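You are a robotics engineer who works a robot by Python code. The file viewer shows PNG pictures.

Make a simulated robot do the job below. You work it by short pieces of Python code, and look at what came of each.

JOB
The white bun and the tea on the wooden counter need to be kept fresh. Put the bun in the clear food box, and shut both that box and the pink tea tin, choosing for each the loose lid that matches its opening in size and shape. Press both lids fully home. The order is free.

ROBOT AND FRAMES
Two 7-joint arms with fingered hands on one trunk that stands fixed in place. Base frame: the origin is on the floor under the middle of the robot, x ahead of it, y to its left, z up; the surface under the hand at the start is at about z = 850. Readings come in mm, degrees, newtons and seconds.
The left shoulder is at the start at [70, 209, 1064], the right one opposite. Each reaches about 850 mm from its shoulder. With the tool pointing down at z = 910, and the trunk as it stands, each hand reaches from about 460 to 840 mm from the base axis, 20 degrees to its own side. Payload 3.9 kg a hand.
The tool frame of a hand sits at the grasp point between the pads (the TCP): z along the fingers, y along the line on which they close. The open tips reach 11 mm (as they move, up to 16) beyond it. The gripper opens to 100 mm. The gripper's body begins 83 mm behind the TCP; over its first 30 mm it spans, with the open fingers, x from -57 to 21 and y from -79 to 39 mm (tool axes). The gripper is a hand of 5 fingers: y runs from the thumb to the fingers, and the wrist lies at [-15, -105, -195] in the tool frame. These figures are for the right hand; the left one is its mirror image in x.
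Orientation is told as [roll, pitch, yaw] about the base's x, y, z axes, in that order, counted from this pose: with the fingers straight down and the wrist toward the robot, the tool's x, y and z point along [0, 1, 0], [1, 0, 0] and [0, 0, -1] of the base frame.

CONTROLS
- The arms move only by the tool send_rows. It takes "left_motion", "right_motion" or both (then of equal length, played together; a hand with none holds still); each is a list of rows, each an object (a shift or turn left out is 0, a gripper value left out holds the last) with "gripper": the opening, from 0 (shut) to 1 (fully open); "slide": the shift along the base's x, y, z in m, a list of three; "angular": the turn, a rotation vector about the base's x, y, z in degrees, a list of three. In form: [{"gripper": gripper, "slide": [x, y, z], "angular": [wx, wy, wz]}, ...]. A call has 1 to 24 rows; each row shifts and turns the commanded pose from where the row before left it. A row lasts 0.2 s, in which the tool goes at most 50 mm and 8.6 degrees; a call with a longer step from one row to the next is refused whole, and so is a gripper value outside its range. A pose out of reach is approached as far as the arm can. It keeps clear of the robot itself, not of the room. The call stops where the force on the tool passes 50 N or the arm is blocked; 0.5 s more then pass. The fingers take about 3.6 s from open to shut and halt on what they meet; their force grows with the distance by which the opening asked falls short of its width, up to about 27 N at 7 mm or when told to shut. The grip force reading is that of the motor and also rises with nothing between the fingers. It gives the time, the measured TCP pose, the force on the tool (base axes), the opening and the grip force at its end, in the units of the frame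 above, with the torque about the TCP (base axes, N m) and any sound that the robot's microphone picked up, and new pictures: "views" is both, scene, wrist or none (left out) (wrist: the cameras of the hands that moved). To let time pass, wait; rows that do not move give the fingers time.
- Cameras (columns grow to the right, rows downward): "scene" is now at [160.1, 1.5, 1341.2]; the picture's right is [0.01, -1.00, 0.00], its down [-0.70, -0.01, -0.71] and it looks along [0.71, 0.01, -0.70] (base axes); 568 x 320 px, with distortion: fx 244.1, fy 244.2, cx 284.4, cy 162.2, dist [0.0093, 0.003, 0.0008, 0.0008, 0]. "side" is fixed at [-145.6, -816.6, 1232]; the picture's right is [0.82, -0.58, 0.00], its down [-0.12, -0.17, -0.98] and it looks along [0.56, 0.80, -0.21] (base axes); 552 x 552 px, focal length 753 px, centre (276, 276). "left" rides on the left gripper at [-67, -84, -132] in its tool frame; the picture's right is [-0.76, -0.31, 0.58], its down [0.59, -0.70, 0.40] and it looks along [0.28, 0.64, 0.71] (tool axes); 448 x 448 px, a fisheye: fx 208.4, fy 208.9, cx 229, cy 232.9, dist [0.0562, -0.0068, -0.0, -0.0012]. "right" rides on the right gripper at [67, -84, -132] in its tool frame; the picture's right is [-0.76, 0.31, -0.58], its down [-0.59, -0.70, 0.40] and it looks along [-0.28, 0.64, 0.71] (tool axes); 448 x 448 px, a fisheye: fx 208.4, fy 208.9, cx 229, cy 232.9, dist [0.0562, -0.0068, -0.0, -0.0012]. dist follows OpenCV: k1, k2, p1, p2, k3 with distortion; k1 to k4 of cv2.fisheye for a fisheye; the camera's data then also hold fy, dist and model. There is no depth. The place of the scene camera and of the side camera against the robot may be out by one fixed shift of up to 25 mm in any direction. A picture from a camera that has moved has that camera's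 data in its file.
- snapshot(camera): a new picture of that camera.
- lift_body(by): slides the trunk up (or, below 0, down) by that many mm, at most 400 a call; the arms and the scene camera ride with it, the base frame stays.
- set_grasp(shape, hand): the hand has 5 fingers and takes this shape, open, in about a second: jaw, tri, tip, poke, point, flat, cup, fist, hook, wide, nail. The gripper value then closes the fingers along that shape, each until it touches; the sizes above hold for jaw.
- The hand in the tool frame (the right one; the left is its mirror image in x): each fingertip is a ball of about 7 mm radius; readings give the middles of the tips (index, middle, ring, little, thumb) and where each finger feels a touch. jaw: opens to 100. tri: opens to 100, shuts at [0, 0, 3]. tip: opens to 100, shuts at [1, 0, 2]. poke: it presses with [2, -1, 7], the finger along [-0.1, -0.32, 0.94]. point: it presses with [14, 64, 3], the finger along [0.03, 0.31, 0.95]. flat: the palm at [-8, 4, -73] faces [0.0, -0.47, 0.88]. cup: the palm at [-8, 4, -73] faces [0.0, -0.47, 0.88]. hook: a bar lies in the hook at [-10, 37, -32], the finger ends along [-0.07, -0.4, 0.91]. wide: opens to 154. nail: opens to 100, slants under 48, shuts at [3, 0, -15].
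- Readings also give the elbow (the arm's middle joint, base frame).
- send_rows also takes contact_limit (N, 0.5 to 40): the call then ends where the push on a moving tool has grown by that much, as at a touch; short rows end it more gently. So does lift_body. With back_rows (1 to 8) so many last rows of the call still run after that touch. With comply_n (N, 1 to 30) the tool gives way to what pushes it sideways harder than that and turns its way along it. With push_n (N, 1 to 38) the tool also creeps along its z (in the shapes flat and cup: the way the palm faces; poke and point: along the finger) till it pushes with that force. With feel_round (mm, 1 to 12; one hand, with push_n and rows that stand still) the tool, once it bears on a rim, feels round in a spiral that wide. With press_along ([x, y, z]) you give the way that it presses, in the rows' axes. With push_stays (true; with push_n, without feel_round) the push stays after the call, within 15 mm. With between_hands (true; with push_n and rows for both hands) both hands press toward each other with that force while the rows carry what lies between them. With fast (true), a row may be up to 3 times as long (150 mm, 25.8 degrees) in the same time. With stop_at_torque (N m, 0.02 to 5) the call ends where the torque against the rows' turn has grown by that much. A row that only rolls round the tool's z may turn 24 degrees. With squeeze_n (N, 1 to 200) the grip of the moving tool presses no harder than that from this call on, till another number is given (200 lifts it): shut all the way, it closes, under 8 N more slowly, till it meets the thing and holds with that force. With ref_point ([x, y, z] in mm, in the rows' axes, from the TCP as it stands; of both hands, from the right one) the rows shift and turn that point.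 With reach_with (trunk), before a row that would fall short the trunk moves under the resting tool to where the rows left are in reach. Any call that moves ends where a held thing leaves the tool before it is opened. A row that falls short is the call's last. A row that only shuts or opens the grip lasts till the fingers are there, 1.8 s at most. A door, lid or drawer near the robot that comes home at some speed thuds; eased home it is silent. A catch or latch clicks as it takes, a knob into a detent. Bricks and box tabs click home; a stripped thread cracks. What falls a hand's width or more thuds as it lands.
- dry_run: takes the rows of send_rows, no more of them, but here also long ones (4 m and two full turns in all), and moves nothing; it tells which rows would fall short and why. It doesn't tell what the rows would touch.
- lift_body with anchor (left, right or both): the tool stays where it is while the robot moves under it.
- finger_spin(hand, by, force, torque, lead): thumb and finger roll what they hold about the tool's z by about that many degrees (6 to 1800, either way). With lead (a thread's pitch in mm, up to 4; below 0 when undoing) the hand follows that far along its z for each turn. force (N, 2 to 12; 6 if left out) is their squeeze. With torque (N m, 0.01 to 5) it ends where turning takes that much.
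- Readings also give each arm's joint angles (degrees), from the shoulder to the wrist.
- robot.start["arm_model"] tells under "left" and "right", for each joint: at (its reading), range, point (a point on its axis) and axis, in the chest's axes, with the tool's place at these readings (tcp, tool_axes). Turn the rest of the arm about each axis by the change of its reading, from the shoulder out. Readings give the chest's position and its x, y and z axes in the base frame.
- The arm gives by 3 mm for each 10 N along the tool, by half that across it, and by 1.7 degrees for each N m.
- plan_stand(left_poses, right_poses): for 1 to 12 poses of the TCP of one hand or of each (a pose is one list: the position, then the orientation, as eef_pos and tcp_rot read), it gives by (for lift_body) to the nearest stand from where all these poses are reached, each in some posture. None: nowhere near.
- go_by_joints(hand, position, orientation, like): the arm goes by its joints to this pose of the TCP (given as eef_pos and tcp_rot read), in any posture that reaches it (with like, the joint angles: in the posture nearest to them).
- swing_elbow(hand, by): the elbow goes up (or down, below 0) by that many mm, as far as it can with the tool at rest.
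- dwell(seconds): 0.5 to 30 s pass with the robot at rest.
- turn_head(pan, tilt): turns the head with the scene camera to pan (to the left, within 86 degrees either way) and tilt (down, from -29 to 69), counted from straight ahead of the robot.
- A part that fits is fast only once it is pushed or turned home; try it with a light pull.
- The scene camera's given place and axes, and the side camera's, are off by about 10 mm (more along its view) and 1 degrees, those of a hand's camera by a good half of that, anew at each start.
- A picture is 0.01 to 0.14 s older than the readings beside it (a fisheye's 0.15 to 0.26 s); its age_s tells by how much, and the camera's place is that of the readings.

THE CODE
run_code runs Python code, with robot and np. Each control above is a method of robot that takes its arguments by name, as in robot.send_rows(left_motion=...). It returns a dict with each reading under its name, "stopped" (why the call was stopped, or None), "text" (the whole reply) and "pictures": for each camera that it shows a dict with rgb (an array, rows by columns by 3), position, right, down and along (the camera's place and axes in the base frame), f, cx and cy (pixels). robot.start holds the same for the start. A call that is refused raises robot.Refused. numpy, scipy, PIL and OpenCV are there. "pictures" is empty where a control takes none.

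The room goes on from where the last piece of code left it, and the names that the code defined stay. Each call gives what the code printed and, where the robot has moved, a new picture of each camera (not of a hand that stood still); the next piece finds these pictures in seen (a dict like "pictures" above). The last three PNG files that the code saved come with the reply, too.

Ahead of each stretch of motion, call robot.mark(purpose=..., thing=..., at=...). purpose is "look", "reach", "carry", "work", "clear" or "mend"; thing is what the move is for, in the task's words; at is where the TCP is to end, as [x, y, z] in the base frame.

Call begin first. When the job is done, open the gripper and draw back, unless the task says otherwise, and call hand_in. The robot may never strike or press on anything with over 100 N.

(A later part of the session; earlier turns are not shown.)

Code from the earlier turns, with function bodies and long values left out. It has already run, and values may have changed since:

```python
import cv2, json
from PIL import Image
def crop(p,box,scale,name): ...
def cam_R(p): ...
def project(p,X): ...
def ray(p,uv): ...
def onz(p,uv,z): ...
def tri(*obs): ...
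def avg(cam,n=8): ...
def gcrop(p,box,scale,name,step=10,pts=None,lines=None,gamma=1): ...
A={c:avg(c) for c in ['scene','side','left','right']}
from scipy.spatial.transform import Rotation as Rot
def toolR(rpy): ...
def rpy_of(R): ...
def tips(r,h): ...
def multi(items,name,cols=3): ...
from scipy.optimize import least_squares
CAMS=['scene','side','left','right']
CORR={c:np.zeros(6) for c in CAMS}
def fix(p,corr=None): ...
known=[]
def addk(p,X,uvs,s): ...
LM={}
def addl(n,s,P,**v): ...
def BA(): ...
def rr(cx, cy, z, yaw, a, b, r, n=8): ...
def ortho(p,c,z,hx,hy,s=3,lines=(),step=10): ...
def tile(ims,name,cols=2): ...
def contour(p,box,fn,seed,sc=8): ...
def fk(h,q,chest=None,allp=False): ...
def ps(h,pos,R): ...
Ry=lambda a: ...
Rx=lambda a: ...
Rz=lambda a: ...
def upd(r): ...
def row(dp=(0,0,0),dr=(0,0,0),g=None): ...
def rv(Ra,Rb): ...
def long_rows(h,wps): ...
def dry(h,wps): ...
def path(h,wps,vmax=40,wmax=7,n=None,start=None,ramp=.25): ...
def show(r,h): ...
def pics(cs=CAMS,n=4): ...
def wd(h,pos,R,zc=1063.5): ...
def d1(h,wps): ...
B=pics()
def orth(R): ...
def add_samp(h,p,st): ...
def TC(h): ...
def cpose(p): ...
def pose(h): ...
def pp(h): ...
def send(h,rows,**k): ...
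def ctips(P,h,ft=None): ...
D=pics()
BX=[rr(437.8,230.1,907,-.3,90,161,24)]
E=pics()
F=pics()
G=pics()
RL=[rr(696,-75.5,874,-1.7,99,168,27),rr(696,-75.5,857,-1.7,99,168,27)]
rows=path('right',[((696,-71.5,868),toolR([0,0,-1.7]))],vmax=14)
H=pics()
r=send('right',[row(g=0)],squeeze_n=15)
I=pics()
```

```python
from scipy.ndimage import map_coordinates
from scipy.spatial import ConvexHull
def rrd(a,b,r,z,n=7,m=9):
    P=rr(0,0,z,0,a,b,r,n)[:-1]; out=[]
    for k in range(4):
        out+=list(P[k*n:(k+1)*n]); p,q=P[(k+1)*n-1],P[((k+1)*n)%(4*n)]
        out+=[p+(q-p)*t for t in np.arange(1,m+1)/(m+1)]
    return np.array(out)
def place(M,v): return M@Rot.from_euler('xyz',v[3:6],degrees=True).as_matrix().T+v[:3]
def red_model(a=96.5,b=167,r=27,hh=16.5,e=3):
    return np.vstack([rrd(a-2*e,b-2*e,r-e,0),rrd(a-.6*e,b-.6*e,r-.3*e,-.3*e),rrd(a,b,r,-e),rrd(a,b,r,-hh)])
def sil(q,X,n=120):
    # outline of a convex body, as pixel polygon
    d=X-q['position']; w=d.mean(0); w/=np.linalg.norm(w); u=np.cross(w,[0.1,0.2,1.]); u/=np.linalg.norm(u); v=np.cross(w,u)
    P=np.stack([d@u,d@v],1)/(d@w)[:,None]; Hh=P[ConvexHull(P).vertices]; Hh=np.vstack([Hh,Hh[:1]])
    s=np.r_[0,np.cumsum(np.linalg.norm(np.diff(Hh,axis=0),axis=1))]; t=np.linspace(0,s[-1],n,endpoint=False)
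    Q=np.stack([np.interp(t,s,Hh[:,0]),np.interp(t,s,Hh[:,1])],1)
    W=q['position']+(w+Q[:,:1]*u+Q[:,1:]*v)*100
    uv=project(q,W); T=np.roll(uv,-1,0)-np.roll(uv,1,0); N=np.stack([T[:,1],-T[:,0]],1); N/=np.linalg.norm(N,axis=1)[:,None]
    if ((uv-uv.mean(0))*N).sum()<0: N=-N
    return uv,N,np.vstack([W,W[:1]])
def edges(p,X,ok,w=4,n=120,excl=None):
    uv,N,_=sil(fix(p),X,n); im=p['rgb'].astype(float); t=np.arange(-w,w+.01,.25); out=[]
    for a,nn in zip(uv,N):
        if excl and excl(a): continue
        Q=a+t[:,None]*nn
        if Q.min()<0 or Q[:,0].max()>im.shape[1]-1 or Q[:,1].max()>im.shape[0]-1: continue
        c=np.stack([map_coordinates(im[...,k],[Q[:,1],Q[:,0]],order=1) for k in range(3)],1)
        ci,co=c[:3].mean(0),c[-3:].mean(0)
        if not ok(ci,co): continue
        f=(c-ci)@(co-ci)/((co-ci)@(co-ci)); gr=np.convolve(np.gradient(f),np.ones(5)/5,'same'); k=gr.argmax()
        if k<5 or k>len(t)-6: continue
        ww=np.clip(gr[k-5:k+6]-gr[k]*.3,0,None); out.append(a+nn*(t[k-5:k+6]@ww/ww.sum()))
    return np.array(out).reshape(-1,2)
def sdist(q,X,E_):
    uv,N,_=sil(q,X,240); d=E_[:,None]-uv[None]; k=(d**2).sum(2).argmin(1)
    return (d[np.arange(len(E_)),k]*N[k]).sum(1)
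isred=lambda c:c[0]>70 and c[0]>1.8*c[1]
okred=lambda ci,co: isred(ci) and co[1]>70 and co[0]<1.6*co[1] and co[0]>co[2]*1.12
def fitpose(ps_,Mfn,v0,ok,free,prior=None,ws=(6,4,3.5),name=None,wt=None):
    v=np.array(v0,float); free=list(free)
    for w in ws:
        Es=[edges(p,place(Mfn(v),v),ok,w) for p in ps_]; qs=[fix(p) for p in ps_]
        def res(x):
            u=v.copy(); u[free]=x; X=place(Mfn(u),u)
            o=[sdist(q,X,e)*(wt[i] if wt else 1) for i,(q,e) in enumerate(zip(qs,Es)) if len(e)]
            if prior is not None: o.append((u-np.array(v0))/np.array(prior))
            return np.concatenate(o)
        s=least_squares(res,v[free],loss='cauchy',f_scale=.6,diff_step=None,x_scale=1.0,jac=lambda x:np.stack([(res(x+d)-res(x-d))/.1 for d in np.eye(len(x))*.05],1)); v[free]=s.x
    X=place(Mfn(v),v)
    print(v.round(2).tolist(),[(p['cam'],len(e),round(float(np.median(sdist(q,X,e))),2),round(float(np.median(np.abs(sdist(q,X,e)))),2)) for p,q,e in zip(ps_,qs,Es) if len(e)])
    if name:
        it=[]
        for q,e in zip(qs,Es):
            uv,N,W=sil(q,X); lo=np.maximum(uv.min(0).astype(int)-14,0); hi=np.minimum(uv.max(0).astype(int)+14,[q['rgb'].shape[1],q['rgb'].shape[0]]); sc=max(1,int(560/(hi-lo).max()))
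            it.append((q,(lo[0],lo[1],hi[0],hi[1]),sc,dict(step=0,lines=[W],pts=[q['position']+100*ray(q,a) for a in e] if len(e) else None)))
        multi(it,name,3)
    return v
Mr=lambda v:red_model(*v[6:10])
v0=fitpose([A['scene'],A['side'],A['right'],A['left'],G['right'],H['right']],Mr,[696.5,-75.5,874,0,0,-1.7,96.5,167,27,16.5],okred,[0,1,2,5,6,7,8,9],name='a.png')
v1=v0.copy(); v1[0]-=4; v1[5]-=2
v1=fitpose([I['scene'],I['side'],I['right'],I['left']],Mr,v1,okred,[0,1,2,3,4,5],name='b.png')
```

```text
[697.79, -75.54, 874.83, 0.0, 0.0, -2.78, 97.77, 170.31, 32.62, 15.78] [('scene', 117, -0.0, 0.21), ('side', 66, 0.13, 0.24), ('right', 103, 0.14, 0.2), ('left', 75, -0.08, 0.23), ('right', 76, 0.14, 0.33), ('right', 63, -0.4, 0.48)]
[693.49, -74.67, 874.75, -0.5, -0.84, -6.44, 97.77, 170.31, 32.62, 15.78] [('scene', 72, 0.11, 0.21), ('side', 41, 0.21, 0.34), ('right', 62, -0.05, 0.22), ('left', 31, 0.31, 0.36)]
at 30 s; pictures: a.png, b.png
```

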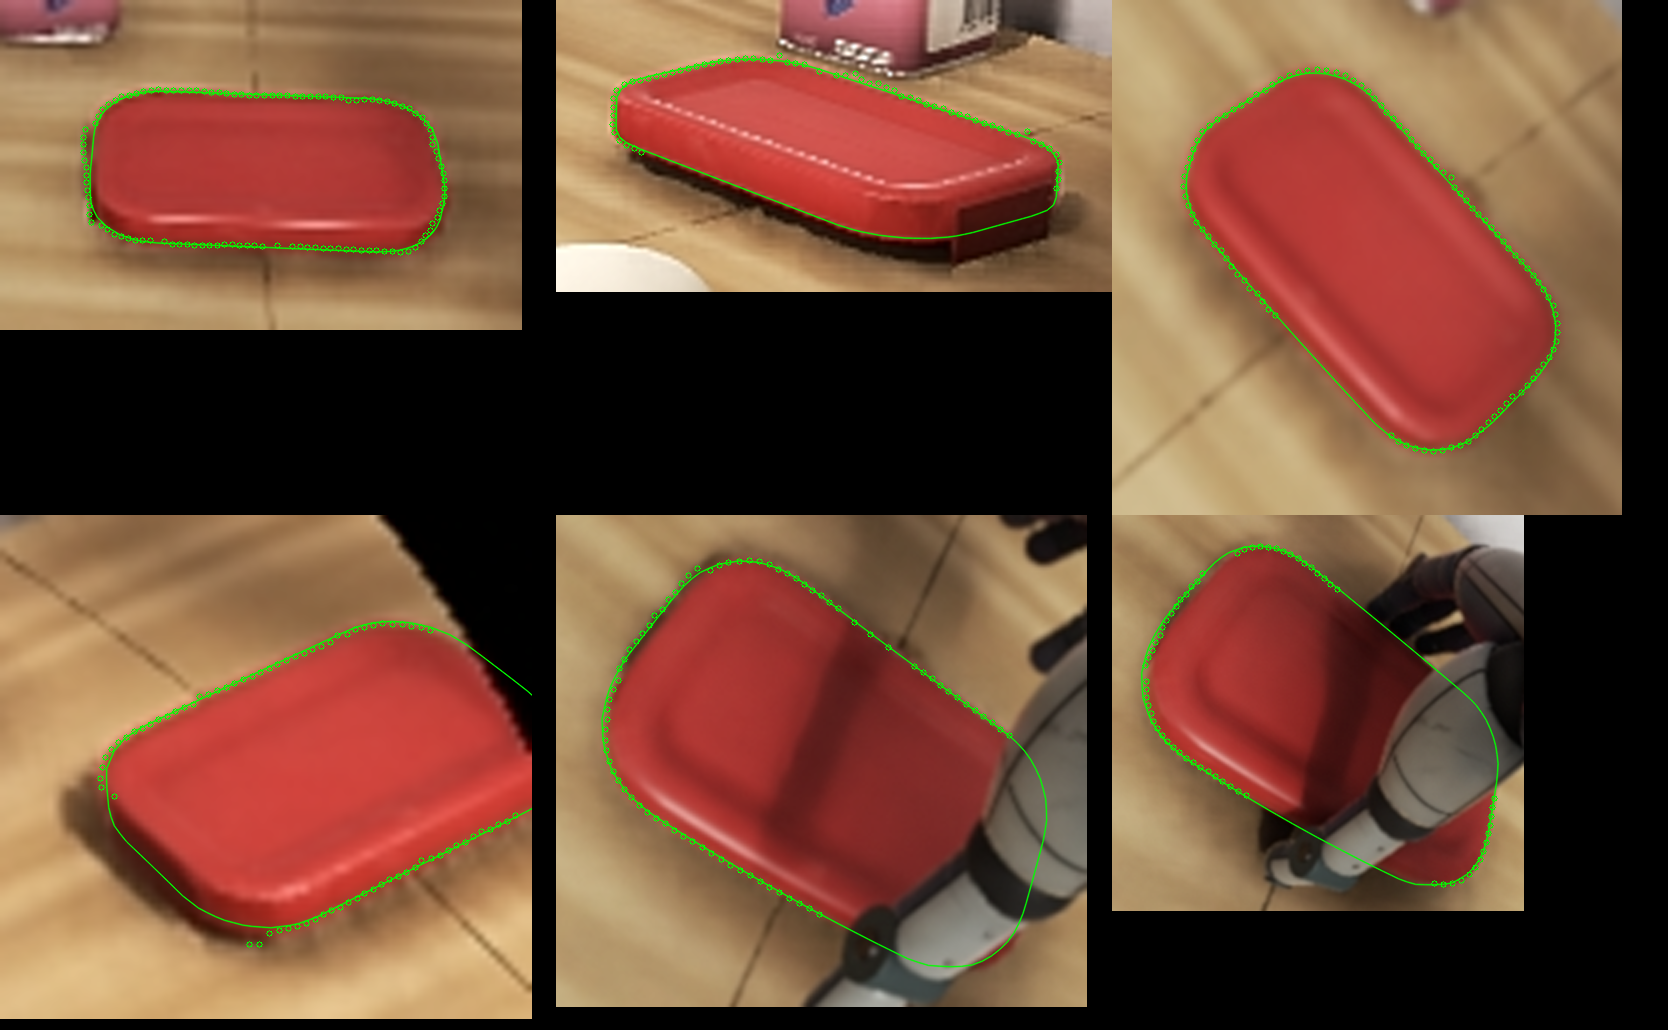

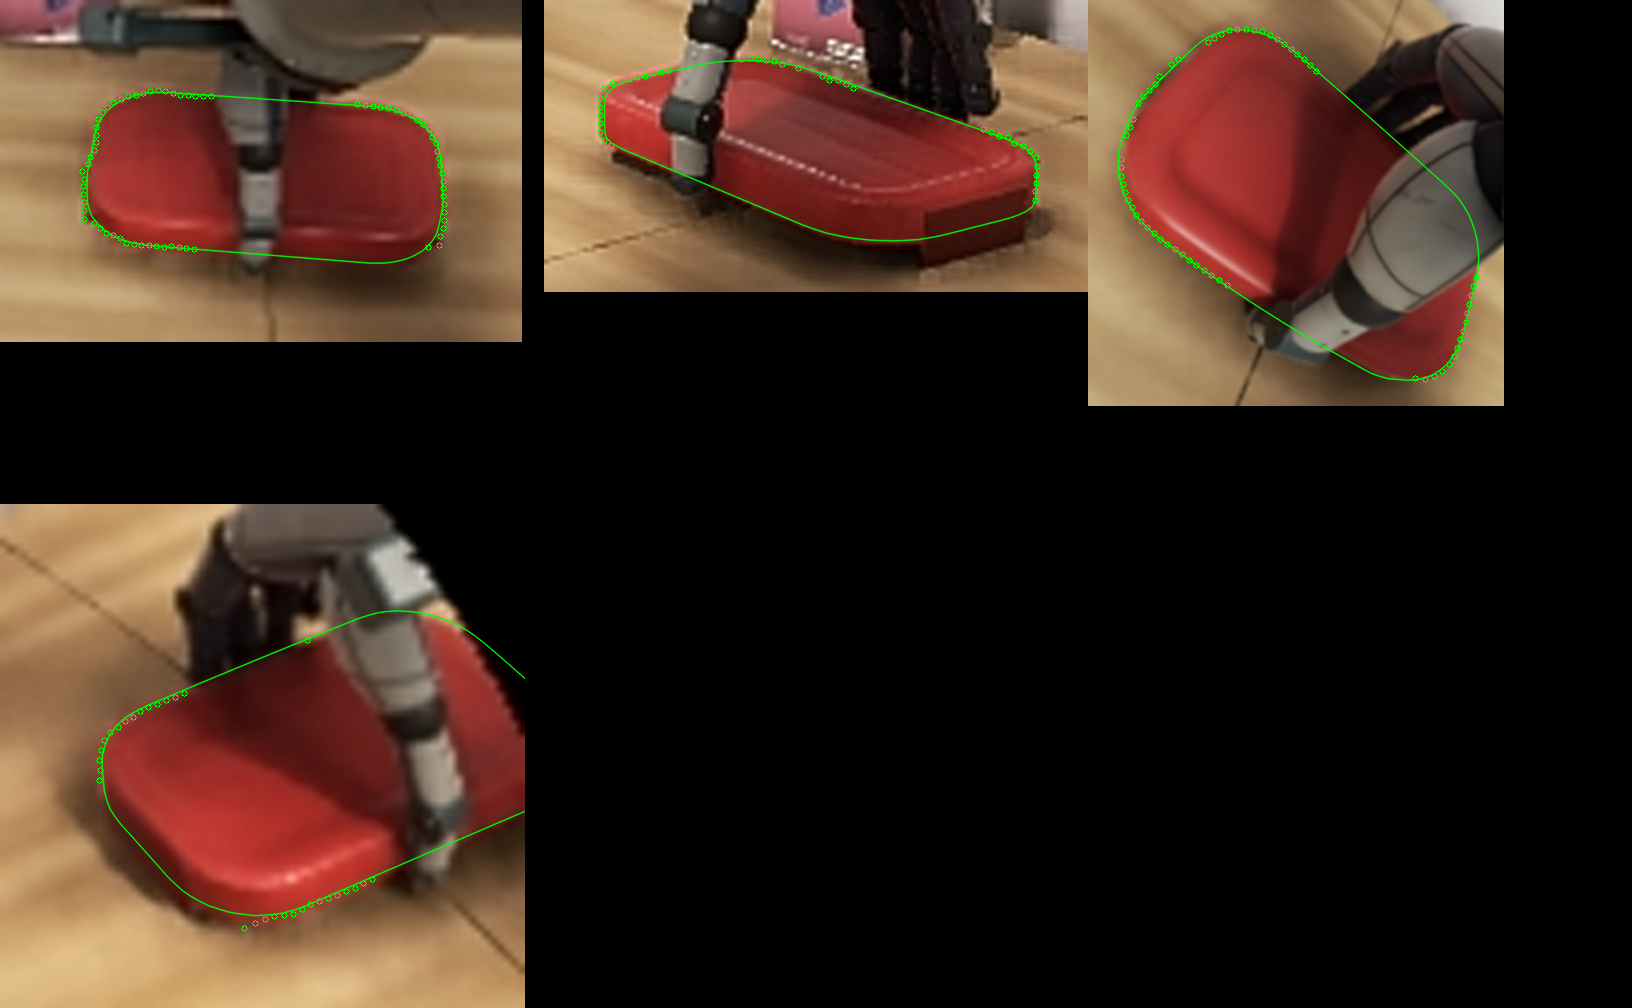

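```python
def Rv(v): return Rot.from_euler('xyz',v[3:6],degrees=True).as_matrix()
def tcp_for(vobj,hp,target):
    p,R=hp; dR=Rv(target)@Rv(vobj).T
    return np.array(target[:3])+dR@(p-np.array(vobj[:3])),dR@R
vv=v1.copy(); vv[3:5]=0; vv[5]=-6
tp,tR=tcp_for(vv,cpose(I['right']),[438,230.2,940,0,0,-.3]); print(tp,rpy_of(tR))
robot.mark(purpose='carry',thing='red lid onto the clear food box',at=[float(tp[0]),float(tp[1]),904])
rows=path('right',[((692,-66,905),toolR([0,0,-1.5])),((590,60,945),toolR([0,0,1])),((460,212,944),tR),(tp,tR)],vmax=40)
print(len(rows)); d=robot.dry_run(right_motion=rows)['text']; print(d)
if d.startswith('every'):
    r=send('right',rows)
    J=pics()
```

```text
[440.53375219 234.73644243 931.38597175] [0.22417714 0.21015879 3.86735053]
15
every row is in reach
right fingertips at the last pose, as now bent (base frame): [[492.0, 242.0, 934.0], [491.0, 225.0, 930.0], [492.0, 208.0, 933.0], [490.0, 193.0, 950.0], [383.0, 231.0, 930.0]]
t 34.3 stopped None
   right_eef_pos: [439.5, 231.9, 934.4]
   right_tcp_rot: [0.1, 0.1, 3.8]
   right_contact_force: [0.4, -1.0, 0.2]
   right_ft_torque: [0.03, 0.02, -0.03]
   right_grip_width: 99.8
   right_grip_force: 15.1
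   right_shape: wide
   right_fingertips: [[4.5, 52.6, -0.5], [-10.9, 48.0, 3.6], [-27.7, 47.9, 1.7], [-42.7, 46.8, -16.0], [0.2, -58.3, 1.0]]
   right_touch: [[5.9, 44.9, -9.4], [-9.9, 44.0, 3.6], [-26.7, 43.1, -3.6], -, [0.6, -52.2, -1.3]]
   right_joint angles: [132.6, -15.6, 68.8, 85.5, -60.8, -77.4, 117.5]
   right_elbow: [276.3, -104.1, 1238.9]
   right joints allow a turn about the tool's z of: [0.0, -140.0]
   chest position: [-0.5, 0.3, 1063.0]
  CAMPOSE right [439.1 232.6 932.1] [0.03 0.07 3.84]
at 34 s; pictures: scene, right, side
```

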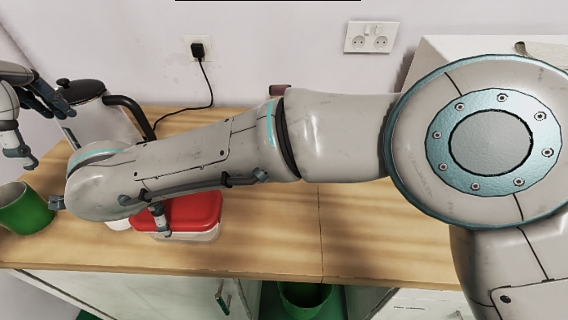

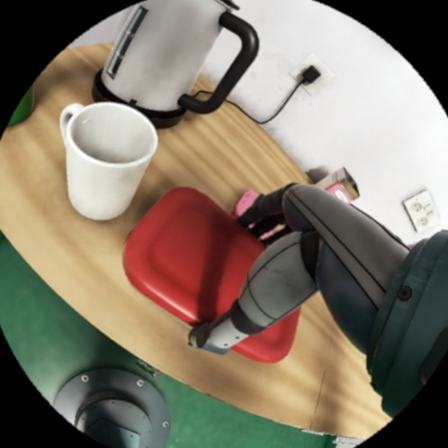

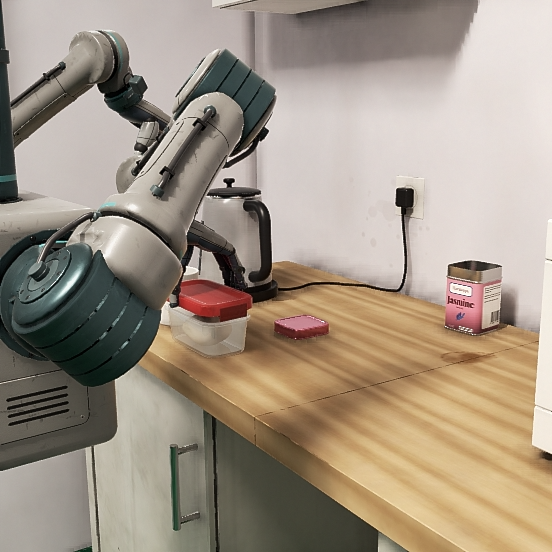

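```python
Image.fromarray(J['left']['rgb']).resize((896,896)).save('c.png')
v2=v1.copy(); v2[:6]=[435.5,228.5,940.5,0,0,-.3]
ok2=lambda ci,co: isred(ci) and co[1]>70 and co[0]<1.6*co[1] and (co[0]>co[2]*1.12)
v2=fitpose([J['scene'],J['side'],J['right'],J['left']],Mr,v2,ok2,[0,1,2,3,4,5],name='b.png')
multi([(fix(J['scene']),(120,175,238,250),8,dict(lines=BX,step=0)),(fix(J['side']),(160,270,265,365),8,dict(lines=BX,step=0))],'a.png',2)
```

```text
[434.31, 226.31, 940.66, 1.54, -0.5, 0.78, 97.77, 170.31, 32.62, 15.78] [('scene', 62, 0.6, 0.61), ('side', 39, -0.12, 0.17), ('right', 74, -0.25, 0.39), ('left', 45, 0.51, 0.94)]
at 34 s; pictures: c.png, b.png, a.png
```

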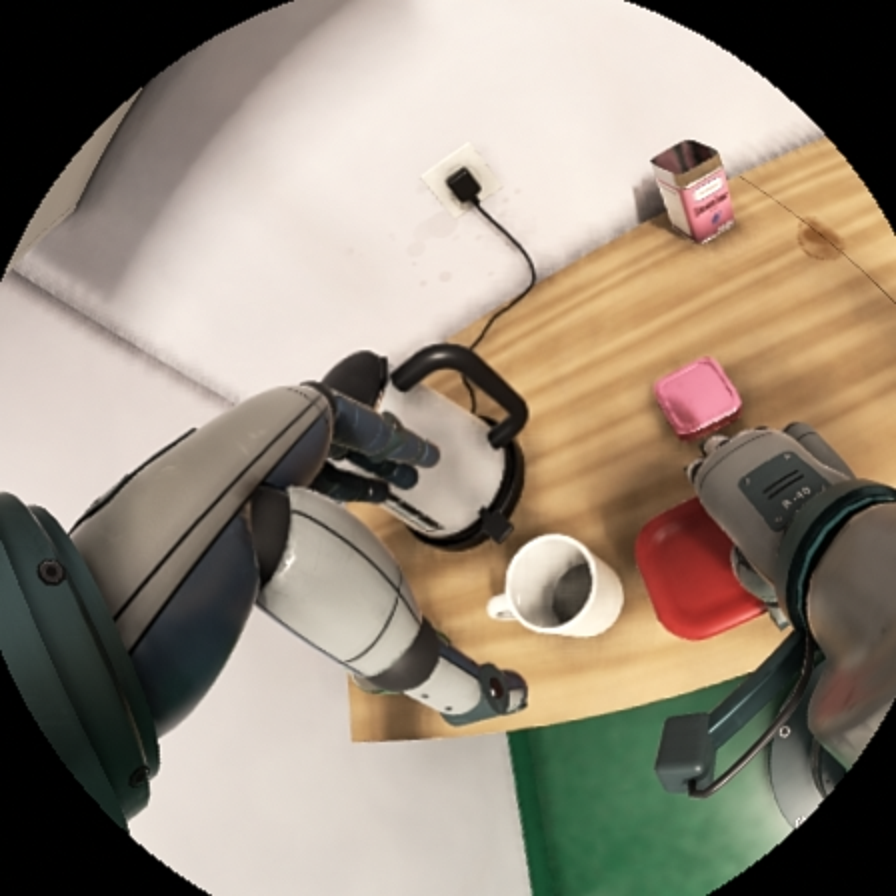

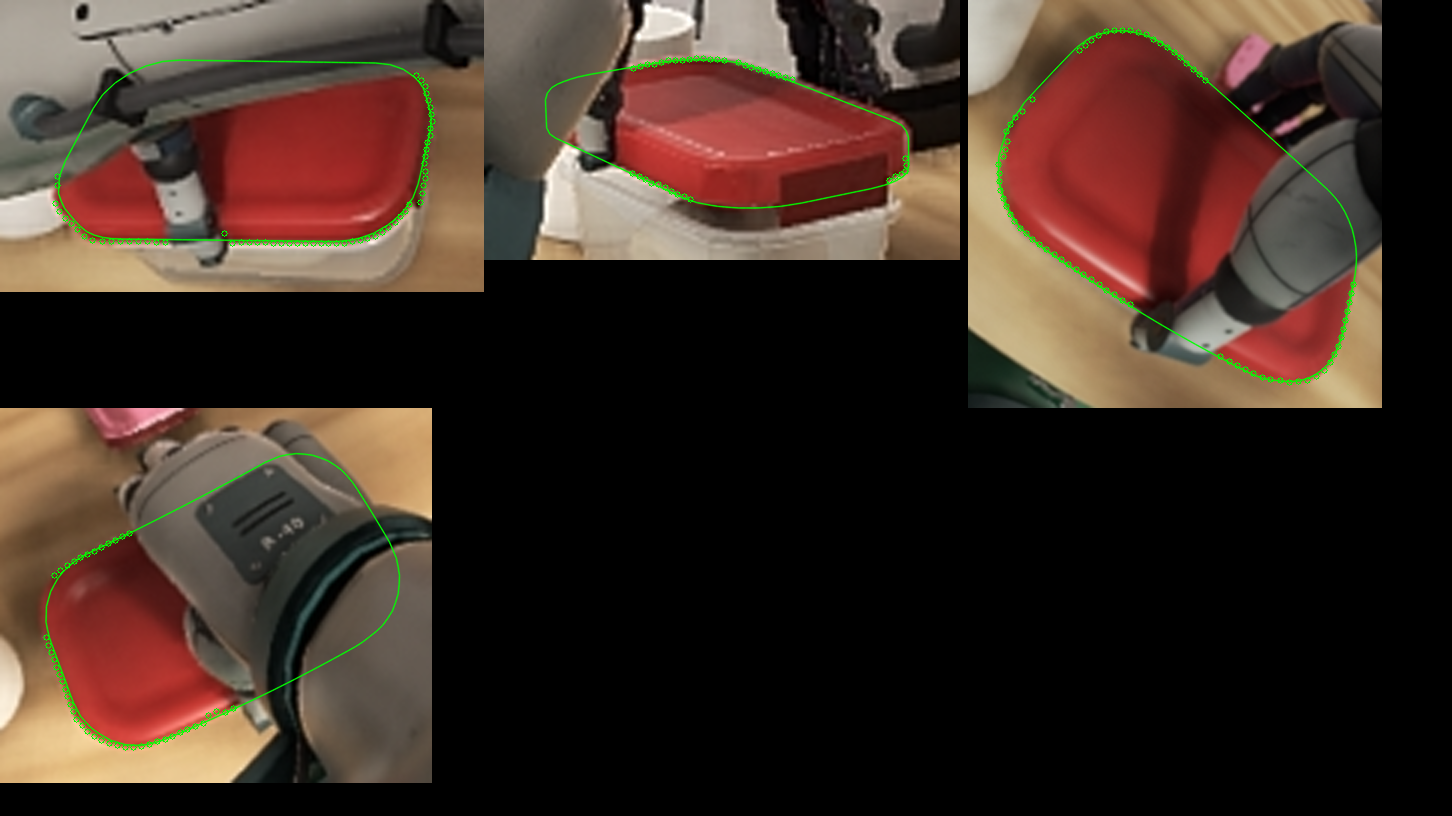

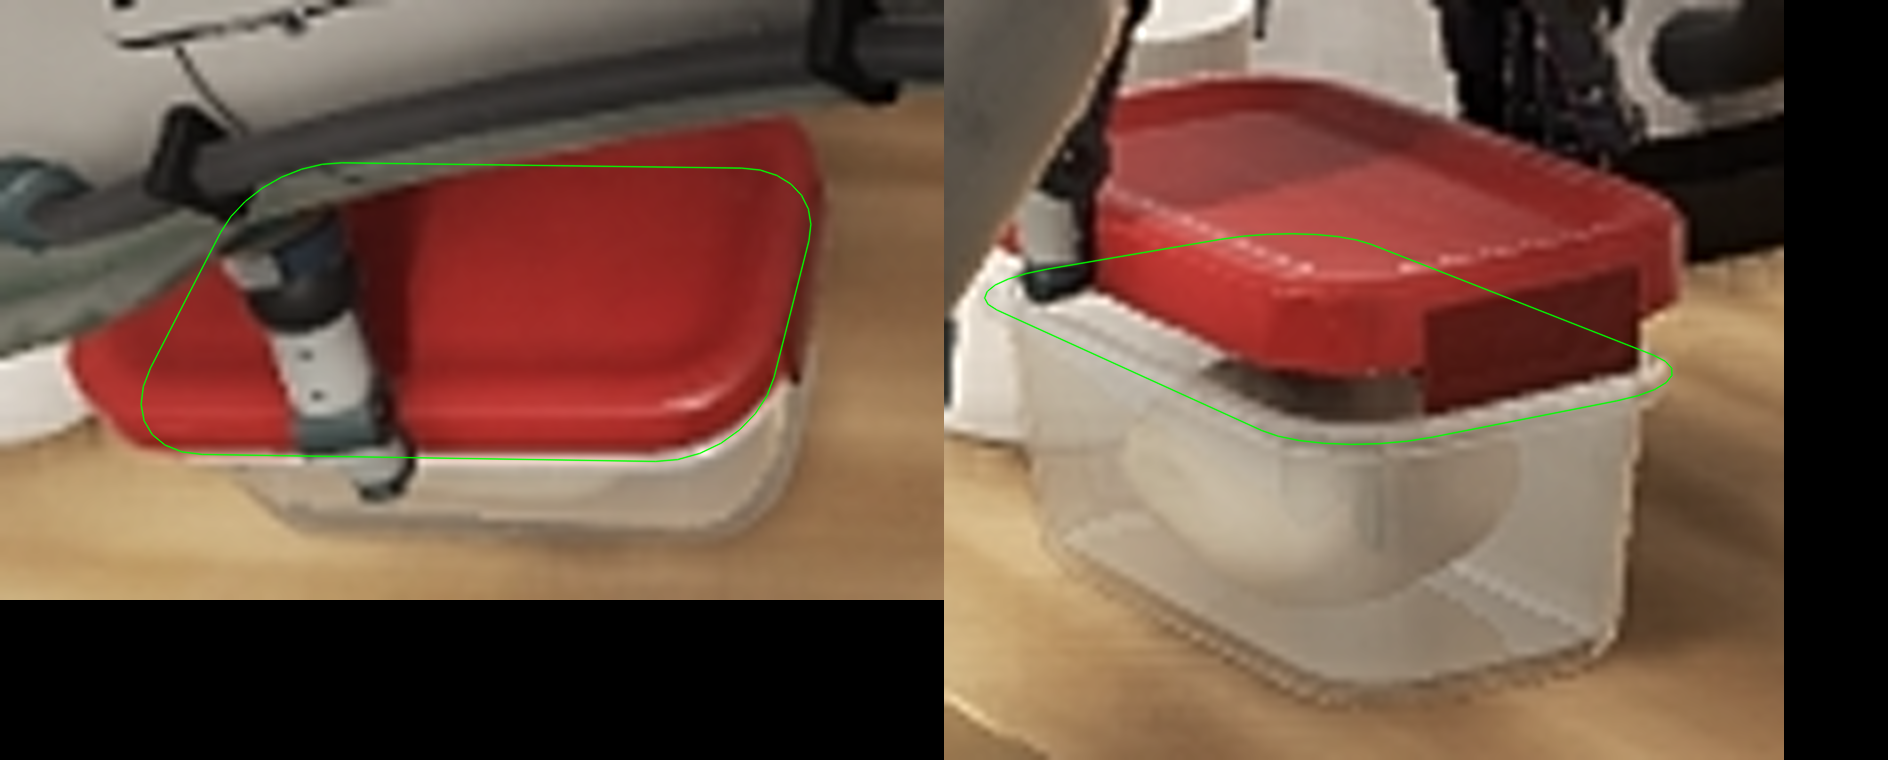

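```python
import time
PR={}; PRI={}; FAC={}
def par(n,v,sig=None,mean=None):
    PR[n]=np.array(v,float)
    if sig is not None: PRI[n]=(np.array(v if mean is None else mean,float),np.array(sig,float))
for c in CAMS: par('c_'+c,CORR[c],[12]*3+[.8]*3 if c in('scene','side') else [4]*3+[.45]*3,np.zeros(6))
def reg(P,tag):
    for c in CAMS:
        if c in P:
            key=c+str(np.round(P[c]['position']/3).astype(int).tolist()) if c=='left' and np.linalg.norm(P[c]['position']-A['left']['position'])>3 else 'left0' if c=='left' else c+tag
            if c in('left','right'):
                P[c]['key']='p_'+key
                if 'p_'+key not in PR: par('p_'+key,np.zeros(6),[.6]*3+[.12]*3)
for P,tag in zip([A,B,D,E,F,G,H,I,J],'ABDEFGHIJ'): reg(P,tag)
def fix(p,corr=None):
    v=PR['c_'+p['cam']]+(PR[p['key']] if 'key' in p else 0)
    if 'R_' not in p: p['R_']=orth(cam_R(p))
    R=p['R_']; q=dict(p); q['position']=p['position']+R.T@v[:3]
    q['right'],q['down'],q['along']=Rot.from_rotvec(v[3:],degrees=True).as_matrix()@R; return q
def cdeps(p): return ['c_'+p['cam']]+([p['key']] if 'key' in p else [])
for i,(p,x,uv,s) in enumerate(known): FAC['k%d'%i]=(cdeps(p),lambda p=p,x=x,uv=uv,s=s:(project(fix(p),x)[0]-uv)/s)
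def lmf(n,p,uv,s):
    FAC['l_%s_%d'%(n,id(p))]=(cdeps(p)+['l_'+n],lambda:(project(fix(p),PR['l_'+n])[0]-uv)/s)
for n,o in LM.items():
    if n in('red','bun','box','pink','tinop'): continue
    par('l_'+n,tri(*[(fix(p),uv) for p,uv,s in o])[0],[100]*3)
    for p,uv,s in o: lmf(n,p,uv,s)
par('zt',[849],[3])
FAC['zt']=(['zt','l_seamb','l_seamf','l_corner'],lambda:np.array([PR['l_'+n][2]-PR['zt'][0] for n in('seamb','seamf','corner')])/.5)
MOD={'red':lambda s:red_model(*s),
     'box':lambda s:np.vstack([rrd(s[0]-2,s[1]-2,s[2]-1,0),rrd(s[0],s[1],s[2],-1),rrd(s[0],s[1],s[2],-s[3])]),
     'pink':lambda s:red_model(s[0],s[0],s[1],s[2],s[3]),
     'tin':lambda s:np.vstack([rrd(s[0],s[0],s[1],0),rrd(s[0]+1.5,s[0]+1.5,s[1],-17),rrd(s[0]+1.5,s[0]+1.5,s[1],-s[2])])}
par('s_red',[96.5,168,28,16.5,3],[1,4,5,2,1.5]); par('s_box',[90,161,24,4],[3,3,4,1]); par('s_pink',[75,11,16,1.5],[3,3,2,.5]); par('s_tin',[70,9,113],[3,3,4])
lev=[50,50,50,.1,.1,10]; fr=[50,50,50,2,2,10]
par('red0',[697,-75.5,874.5,0,0,-2],lev); par('red1',[693,-75,874.5,0,0,-6],[50,50,50,.5,.5,10]); par('red2',[434.5,226.5,940.6,0,0,0],fr)
par('box0',[438,230.2,908,0,0,-.3],lev); par('pink0',[608.5,198,865,0,0,-1.5],lev); par('tin0',[859,31.3,962,0,0,3],lev)
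FAC['lb']=(['s_red','s_box'],lambda:np.array([((PR['s_red'][1]-PR['s_red'][0])-(PR['s_box'][1]-PR['s_box'][0]))/.3]))
FAC['tz']=(['tin0','s_tin','zt','pink0','s_pink'],lambda:np.array([PR['tin0'][2]-PR['s_tin'][2]-PR['zt'][0],PR['pink0'][2]-PR['s_pink'][2]-PR['zt'][0]])/.5)
wood=lambda co: co[1]>60 and 1.08*co[1]<co[0]<1.5*co[1] and co[1]>1.17*co[2]
OKS={'red':lambda ci,co: isred(ci) and co[1]>70 and co[0]<1.6*co[1] and (co[0]>co[2]*1.25 or co[1]>165),
     'box':lambda ci,co: wood(co) and co[2]/co[0]<.66 and ci[2]>co[2]+18 and ci[2]<215,
     'pink':lambda ci,co: ci[0]>1.45*ci[1] and ci[0]>80 and wood(co) and co[1]>85,
     'tin':lambda ci,co: np.abs(ci-co).max()>45 and co[1]>110}
SO={}
def body(m,o): return place(MOD[m](PR['s_'+m]),PR[o])
def addsil(p,m,o,w=3.5,s=.7,ex=None):
    X=body(m,o); excl=ex
    q=fix(p)
    if m=='red':
        b=PR['s_red'][1]; tb=project(q,place(np.array([[x,sg*(b/2+1),z] for sg in(1,-1) for x in np.linspace(-24,24,25) for z in np.linspace(-6,-25,12)]),PR[o]))
        uv,N,_=sil(q,X,240); d=tb[:,None]-uv[None]; k=(d**2).sum(2).argmin(1); tb=tb[(d[np.arange(len(tb)),k]*N[k]).sum(1)>-.3]
        excl=lambda a: (len(tb)>0 and np.linalg.norm(tb-a,axis=1).min()<2.5) or (ex is not None and ex(a))
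    if m=='box':
        hb=cv2.convexHull(project(q,place(np.vstack([rrd(82,153,20,-4),rrd(73,144,16,-57)]),PR[o])).astype(np.float32))
        excl=lambda a: cv2.pointPolygonTest(hb,(float(a[0]),float(a[1])),True)>-.8 or (ex is not None and ex(a))
    e=edges(p,X,OKS[m],w,n=int(np.clip(np.linalg.norm(np.diff(sil(q,X)[0],axis=0),axis=1).sum()/3,30,110)),excl=excl)
    if len(e)<4: return
    SO[(id(p),o)]=(p,m,o,e,s,ex); FAC['s_%d_%s'%(id(p),o)]=(cdeps(p)+['s_'+m,o],lambda:sdist(fix(p),body(m,o),e)/s)
def solve(it=4,only=None):
    names=only or list(PR); off=dict(zip(names,np.r_[0,np.cumsum([len(PR[n]) for n in names])])); Nn=sum(len(PR[n]) for n in names)
    for _ in range(it):
        Hs=np.zeros((Nn,Nn)); g=np.zeros(Nn); cost=0
        for n in names:
            m,s=PRI[n]; i=np.arange(len(m))+off[n]; Hs[i,i]+=1/s**2; g[i]+=(PR[n]-m)/s**2
        for deps,f in FAC.values():
            deps=[d for d in deps if d in off]
            if not deps: continue
            r0=f(); Jc=[]; ix=[]
            for d in deps:
                for k in range(len(PR[d])):
                    PR[d][k]+=.03; Jc.append((f()-r0)/.03); PR[d][k]-=.03; ix.append(off[d]+k)
            Jc=np.array(Jc).T; w=1/(1+(r0/1.3)**2); Hs[np.ix_(ix,ix)]+=Jc.T@(Jc*w[:,None]); g[ix]+=Jc.T@(w*r0); cost+=np.log1p((r0/1.3)**2).sum()
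        dx=-np.linalg.solve(Hs,g)
        for n in names: PR[n]+=dx[off[n]:off[n]+len(PR[n])]
    Cv=np.sqrt(np.diag(np.linalg.inv(Hs))); print('cost',round(cost,1))
    return {n:Cv[off[n]:off[n]+len(PR[n])] for n in names}
def showfit(o,name,cols=3,size=520):
    it=[]
    for (i,oo),(p,m,_,e,s,ex) in SO.items():
        if oo not in o: continue
        q=fix(p); X=body(m,oo); uv,N,W=sil(q,X); d=sdist(q,X,e); print(oo,p.get('key',p['cam']),len(e),np.median(d).round(2),np.median(abs(d)).round(2),end=' | ')
        lo=np.maximum(uv.min(0).astype(int)-12,0); hi=np.minimum(uv.max(0).astype(int)+12,[q['rgb'].shape[1],q['rgb'].shape[0]]); sc=max(1,int(size/(hi-lo).max()))
        it.append((q,(lo[0],lo[1],hi[0],hi[1]),sc,dict(step=0,lines=[W],pts=[q['position']+100*ray(q,a) for a in e])))
    print(); multi(it,name,cols)
OBS=[(p,'red','red0') for p in[A['scene'],A['side'],A['right'],A['left'],G['right'],H['right']]]+[(I[c],'red','red1') for c in CAMS]+[(J[c],'red','red2') for c in CAMS]
OBS+=[(p,'box','box0') for p in[A['scene'],A['side'],A['left'],G['left'],G['scene'],D['right'],F['right'],E['right']]]
OBS+=[(p,'pink','pink0') for p in[A['scene'],A['side'],A['left'],A['right'],B['right'],D['right'],E['right']]]
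OBS+=[(p,'tin','tin0') for p in[A['scene'],J['side'],A['left'],A['right'],G['right'],H['right']]]
t0=time.time()
for w in(4.5,3.5):
    for o in OBS: addsil(*o,w=w)
    sd=solve(3); print(time.time()-t0)
for n in PR:
    if not n.startswith('l_'): print(n,PR[n].round(2),sd[n].round(2))
showfit(['red2'],'a.png',2); showfit(['box0'],'b.png',4); showfit(['tin0','pink0'],'c.png',5,380)
```

```text
cost 301.4
2.6038808822631836
cost 231.0
5.21908712387085
c_scene [-5.07  3.8  -8.37  0.26  0.15 -0.19] [1.73 1.19 0.68 0.11 0.15 0.07]
c_side [-7.    2.76 -1.16  0.38  0.2  -0.6 ] [1.03 0.85 1.37 0.04 0.05 0.06]
c_left [ 2.91 -4.55 -1.92  0.11 -0.17 -0.06] [0.93 0.8  0.79 0.15 0.16 0.13]
c_right [ 1.84  0.09 -6.55  0.32  0.13 -0.11] [0.35 0.33 0.42 0.07 0.08 0.07]
p_left0 [ 0.07 -0.1  -0.04  0.01 -0.01 -0.  ] [0.59 0.59 0.59 0.12 0.12 0.12]
p_rightA [ 0.43  0.51 -0.44 -0.07  0.03  0.07] [0.47 0.47 0.5  0.08 0.08 0.08]
p_rightB [ 0.39  0.24  0.22  0.16 -0.11 -0.16] [0.5  0.48 0.55 0.08 0.09 0.09]
p_rightD [ 0.77 -0.16 -0.77 -0.02 -0.05  0.06] [0.4  0.4  0.39 0.09 0.09 0.1 ]
p_rightE [-0.2  -0.3   0.02 -0.02 -0.01 -0.01] [0.37 0.4  0.38 0.09 0.09 0.09]
p_rightF [-0.91 -0.31  1.6  -0.04  0.16 -0.05] [0.41 0.42 0.41 0.1  0.1  0.11]
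p_rightG [-0.3  -0.3   0.79 -0.    0.04  0.06] [0.45 0.42 0.39 0.08 0.1  0.09]
p_rightH [-0.01  0.12 -0.9  -0.07 -0.04 -0.01] [0.41 0.34 0.36 0.08 0.1  0.08]
p_rightI [-0.23  0.1  -0.17  0.04  0.02  0.03] [0.46 0.48 0.45 0.11 0.1  0.11]
p_rightJ [ 0.11  0.12 -0.5   0.04 -0.03 -0.  ] [0.46 0.44 0.45 0.11 0.1  0.11]
zt [849.29] [0.7]
s_red [ 96.86 168.68  29.4   16.     1.15] [0.29 0.41 0.31 0.53 0.81]
s_box [ 89.51 161.59  25.02   4.07] [0.23 0.31 0.18 0.79]
s_pink [75.17 13.68 17.26  1.33] [0.4  0.52 0.48 0.48]
s_tin [ 69.78  10.18 110.37] [0.36 0.92 0.56]
red0 [ 6.9779e+02 -7.6150e+01  8.7450e+02 -0.0000e+00 -2.0000e-02 -2.2700e+00] [0.41 0.35 0.57 0.09 0.1  0.17]
red1 [ 6.9345e+02 -7.5100e+01  8.7431e+02 -7.0000e-02 -4.7000e-01 -5.3400e+00] [0.56 0.55 0.62 0.21 0.29 0.18]
red2 [ 4.3399e+02  2.2694e+02  9.4051e+02  1.0500e+00 -6.1000e-01  9.6000e-01] [0.37 0.47 0.61 0.29 0.47 0.16]
box0 [ 4.3709e+02  2.2949e+02  9.0926e+02  7.0000e-02  1.0000e-02 -6.2000e-01] [0.34 0.36 0.37 0.09 0.1  0.12]
pink0 [ 6.0833e+02  1.9727e+02  8.6614e+02 -0.0000e+00  2.0000e-02 -1.1000e+00] [0.53 0.43 0.54 0.1  0.1  0.57]
tin0 [8.5838e+02 3.1720e+01 9.6242e+02 3.0000e-02 3.0000e-02 4.2600e+00] [0.77 0.47 0.5  0.09 0.1  0.51]
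red2 scene 25 0.17 0.18 | red2 side 17 -0.08 0.15 | red2 p_left0 29 0.08 0.12 | red2 p_rightJ 60 -0.01 0.1 | 
box0 scene 30 -0.03 0.1 | box0 side 7 0.08 0.17 | box0 p_left0 83 -0.01 0.07 | box0 p_left0 87 -0.02 0.09 | box0 scene 31 -0.01 0.1 | box0 p_rightD 67 -0.12 0.15 | box0 p_rightF 64 0.08 0.09 | box0 p_rightE 48 0.04 0.11 | 
pink0 scene 31 -0.01 0.52 | pink0 side 42 0.07 0.41 | pink0 p_left0 36 -0.28 0.48 | pink0 p_rightA 37 0.13 0.39 | pink0 p_rightB 35 0.12 0.27 | pink0 p_rightD 16 0.17 0.39 | pink0 p_rightE 29 -0.12 0.22 | tin0 scene 21 0.09 0.19 | tin0 side 51 -0.13 0.22 | tin0 p_left0 26 0.05 0.21 | tin0 p_rightA 30 -0.02 0.13 | tin0 p_rightG 56 0.13 0.21 | tin0 p_rightH 64 0.04 0.19 |
at 34 s; pictures: a.png, c.png
```

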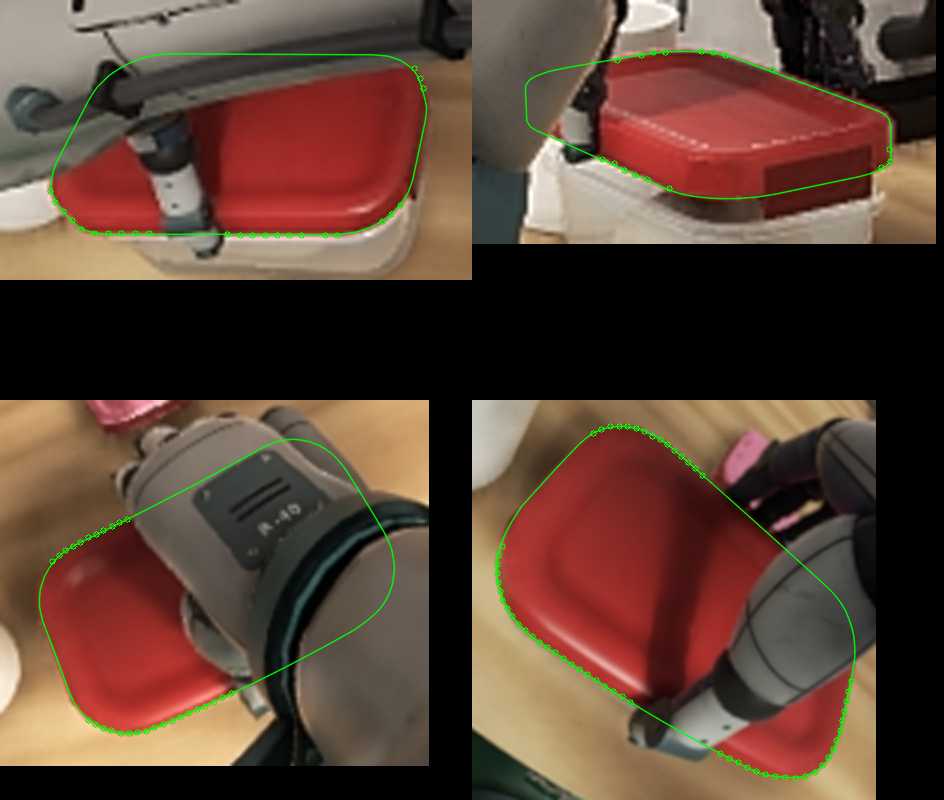

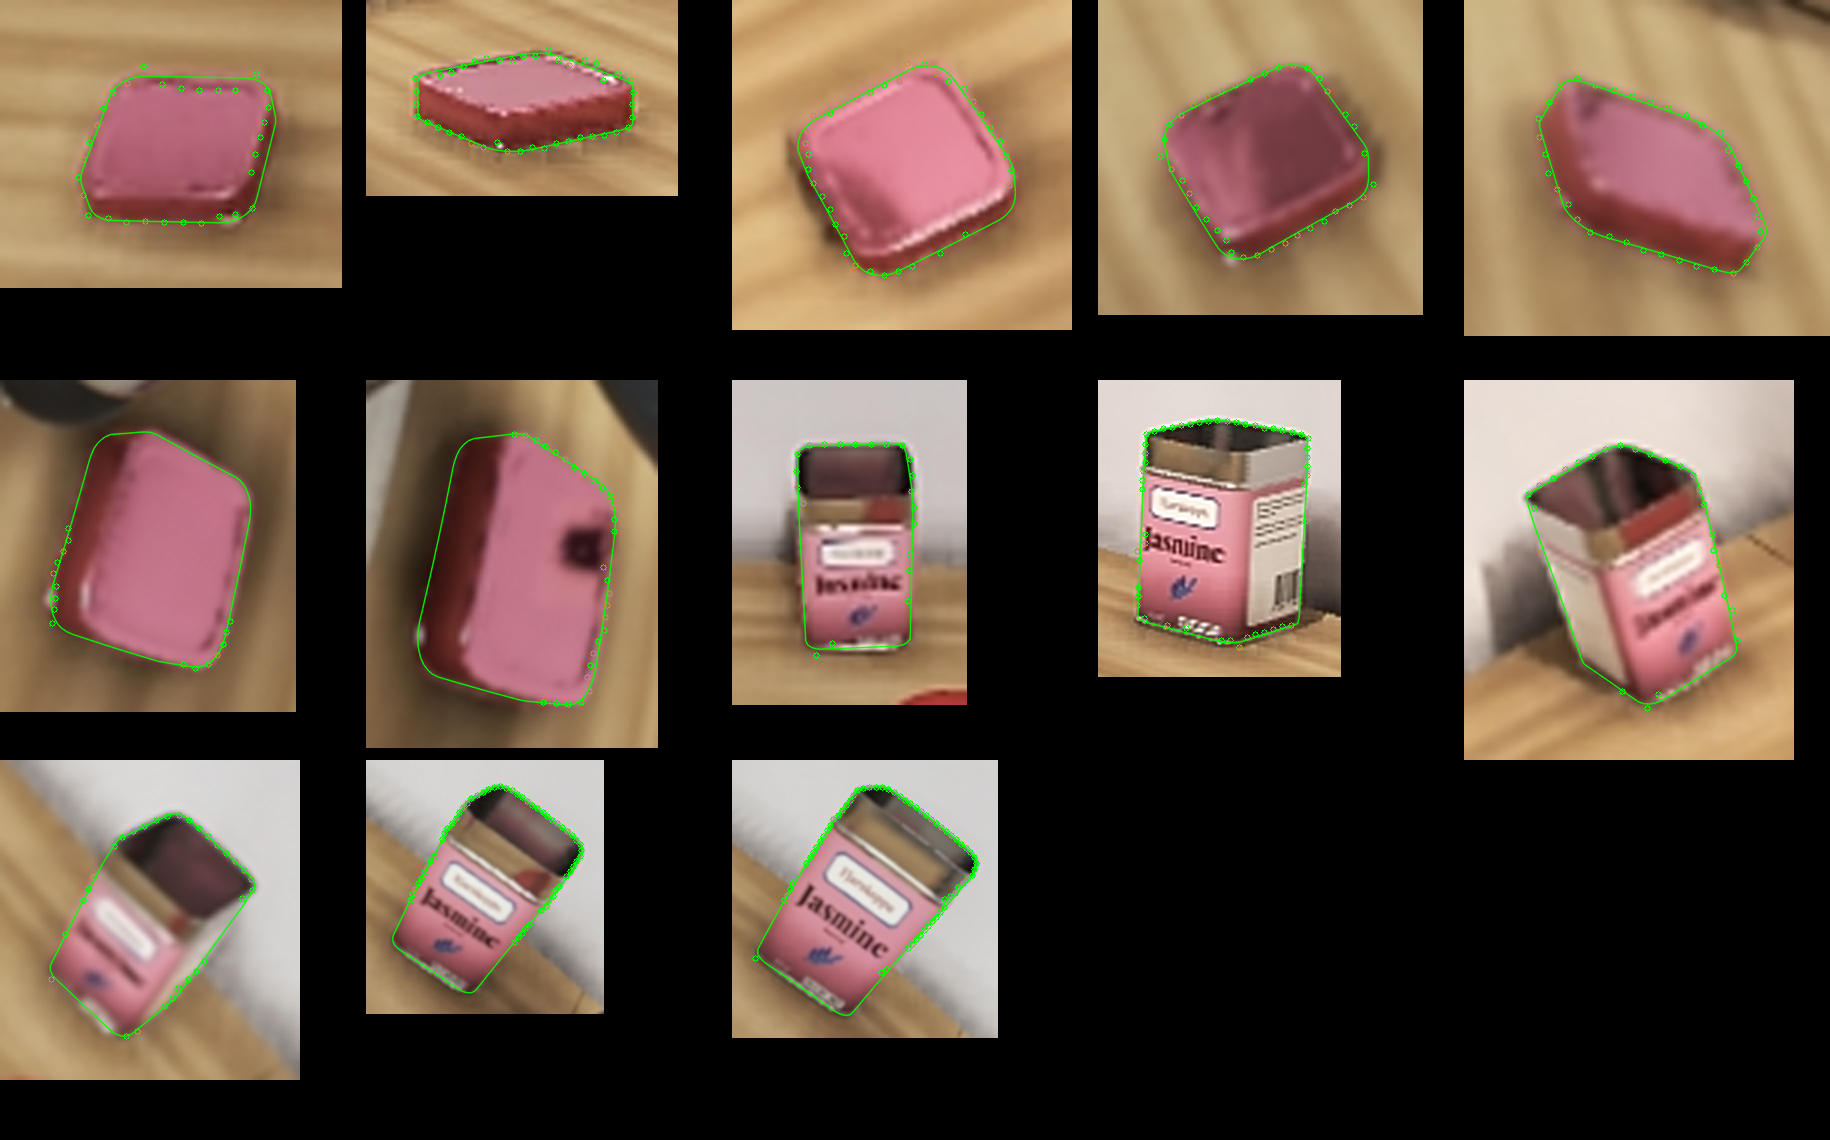

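```python
np.set_printoptions(suppress=True)
robot.mark(purpose='carry',thing='red lid onto the clear food box',at=[442.3,235,904])
rows=[row((3.2,2.4,-2),(-.9,.4,-1.6))]+[row((0,0,-3)) for i in range(10)]
r=send('right',rows,contact_limit=6)
K=pics(); reg(K,'K')
BX=[place(rr(0,0,0,0,89.5,161.6,25),PR['box0'])]
multi([(fix(K['scene']),(120,175,238,250),6,dict(lines=BX,step=0)),(fix(K['side']),(160,270,265,365),6,dict(lines=BX,step=0)),(fix(K['left']),(300,220,448,335),4,dict(lines=BX,step=0))],'k.png',3)
```

```text
t 36.4 stopped stopped in row 8 (right hand): the force on the tool changed by as much as was asked; the commanded pose now lies on the row's line, as far along as the tool got
   right_eef_pos: [443.5, 235.5, 917.2]
   right_tcp_rot: [-0.9, 0.8, 2.4]
   right_contact_force: [0.1, 0.1, 1.6]
   right_ft_torque: [0.01, 0.05, 0.02]
   right_grip_width: 100.2
   right_grip_force: 15.2
   right_shape: wide
   right_fingertips: [[6.0, 51.2, -1.3], [-10.9, 48.0, 3.6], [-27.7, 47.9, 1.7], [-42.7, 46.8, -16.0], [0.6, -57.9, 2.1]]
   right_touch: [[7.4, 45.2, -9.2], [-9.3, 43.9, 4.1], [-28.5, 42.2, -3.4], -, [0.3, -53.3, -1.6]]
   right_joint angles: [128.1, -17.1, 69.3, 82.8, -62.3, -81.0, 119.5]
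   right_elbow: [286.1, -97.8, 1220.8]
   right joints allow a turn about the tool's z of: [0.0, -140.0]
   chest position: [-0.2, -0.1, 1063.4]
   stopped in row 8 (right hand): the force on the tool changed by as much as was asked; the commanded pose now lies on the row's line, as far along as the tool got
  CAMPOSE right [443.  235.7 917.2] [-0.85  0.74  2.26]
at 36 s; pictures: scene, right, side
```

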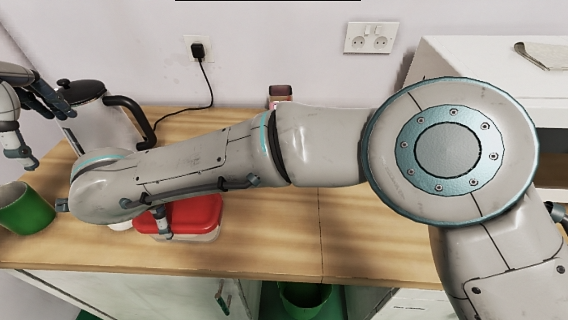

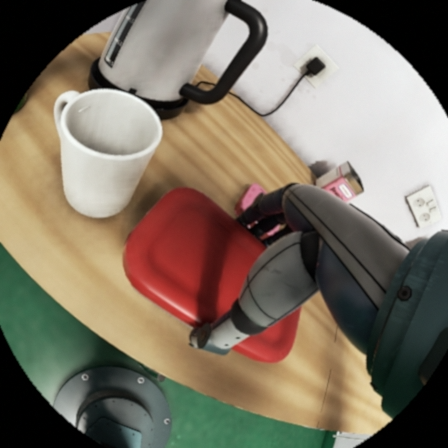

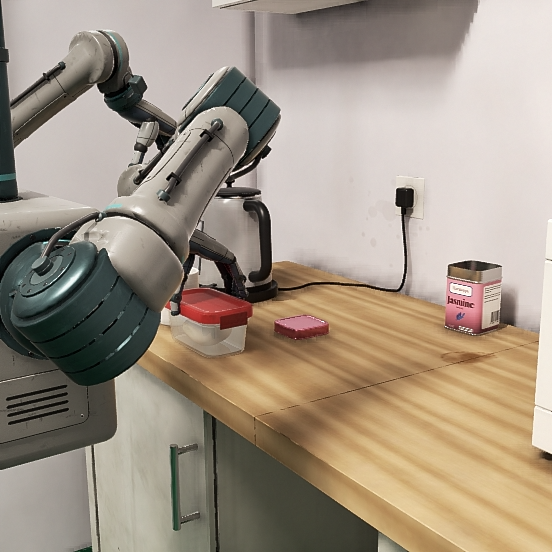

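```python
par('red3',[437.3,229.5,925.5,0,0,-.6],fr)
for w in (4.5,3.5):
    for c in CAMS: addsil(K[c],'red','red3',w=w)
    sd=solve(3,['red3',K['right']['key']])
print(PR['red3'].round(2),sd['red3'].round(2),PR['box0'].round(2))
BB=BX+[place(rr(0,0,-57,0,70,142,15),PR['box0'])]
multi([(fix(P['scene']),(120,175,238,250),6,dict(lines=BB[1:],step=0)) for P in(J,K)]+[(fix(P['side']),(160,270,265,365),6,dict(lines=BB[1:],step=0)) for P in(J,K)],'a.png',2)
```

```text
cost 9.3
cost 7.0
[437.6  229.94 925.48   0.07   0.3   -0.12] [0.23 0.4  0.35 0.21 0.3  0.17] [437.09 229.49 909.26   0.07   0.01  -0.62]
at 36 s; pictures: a.png
```

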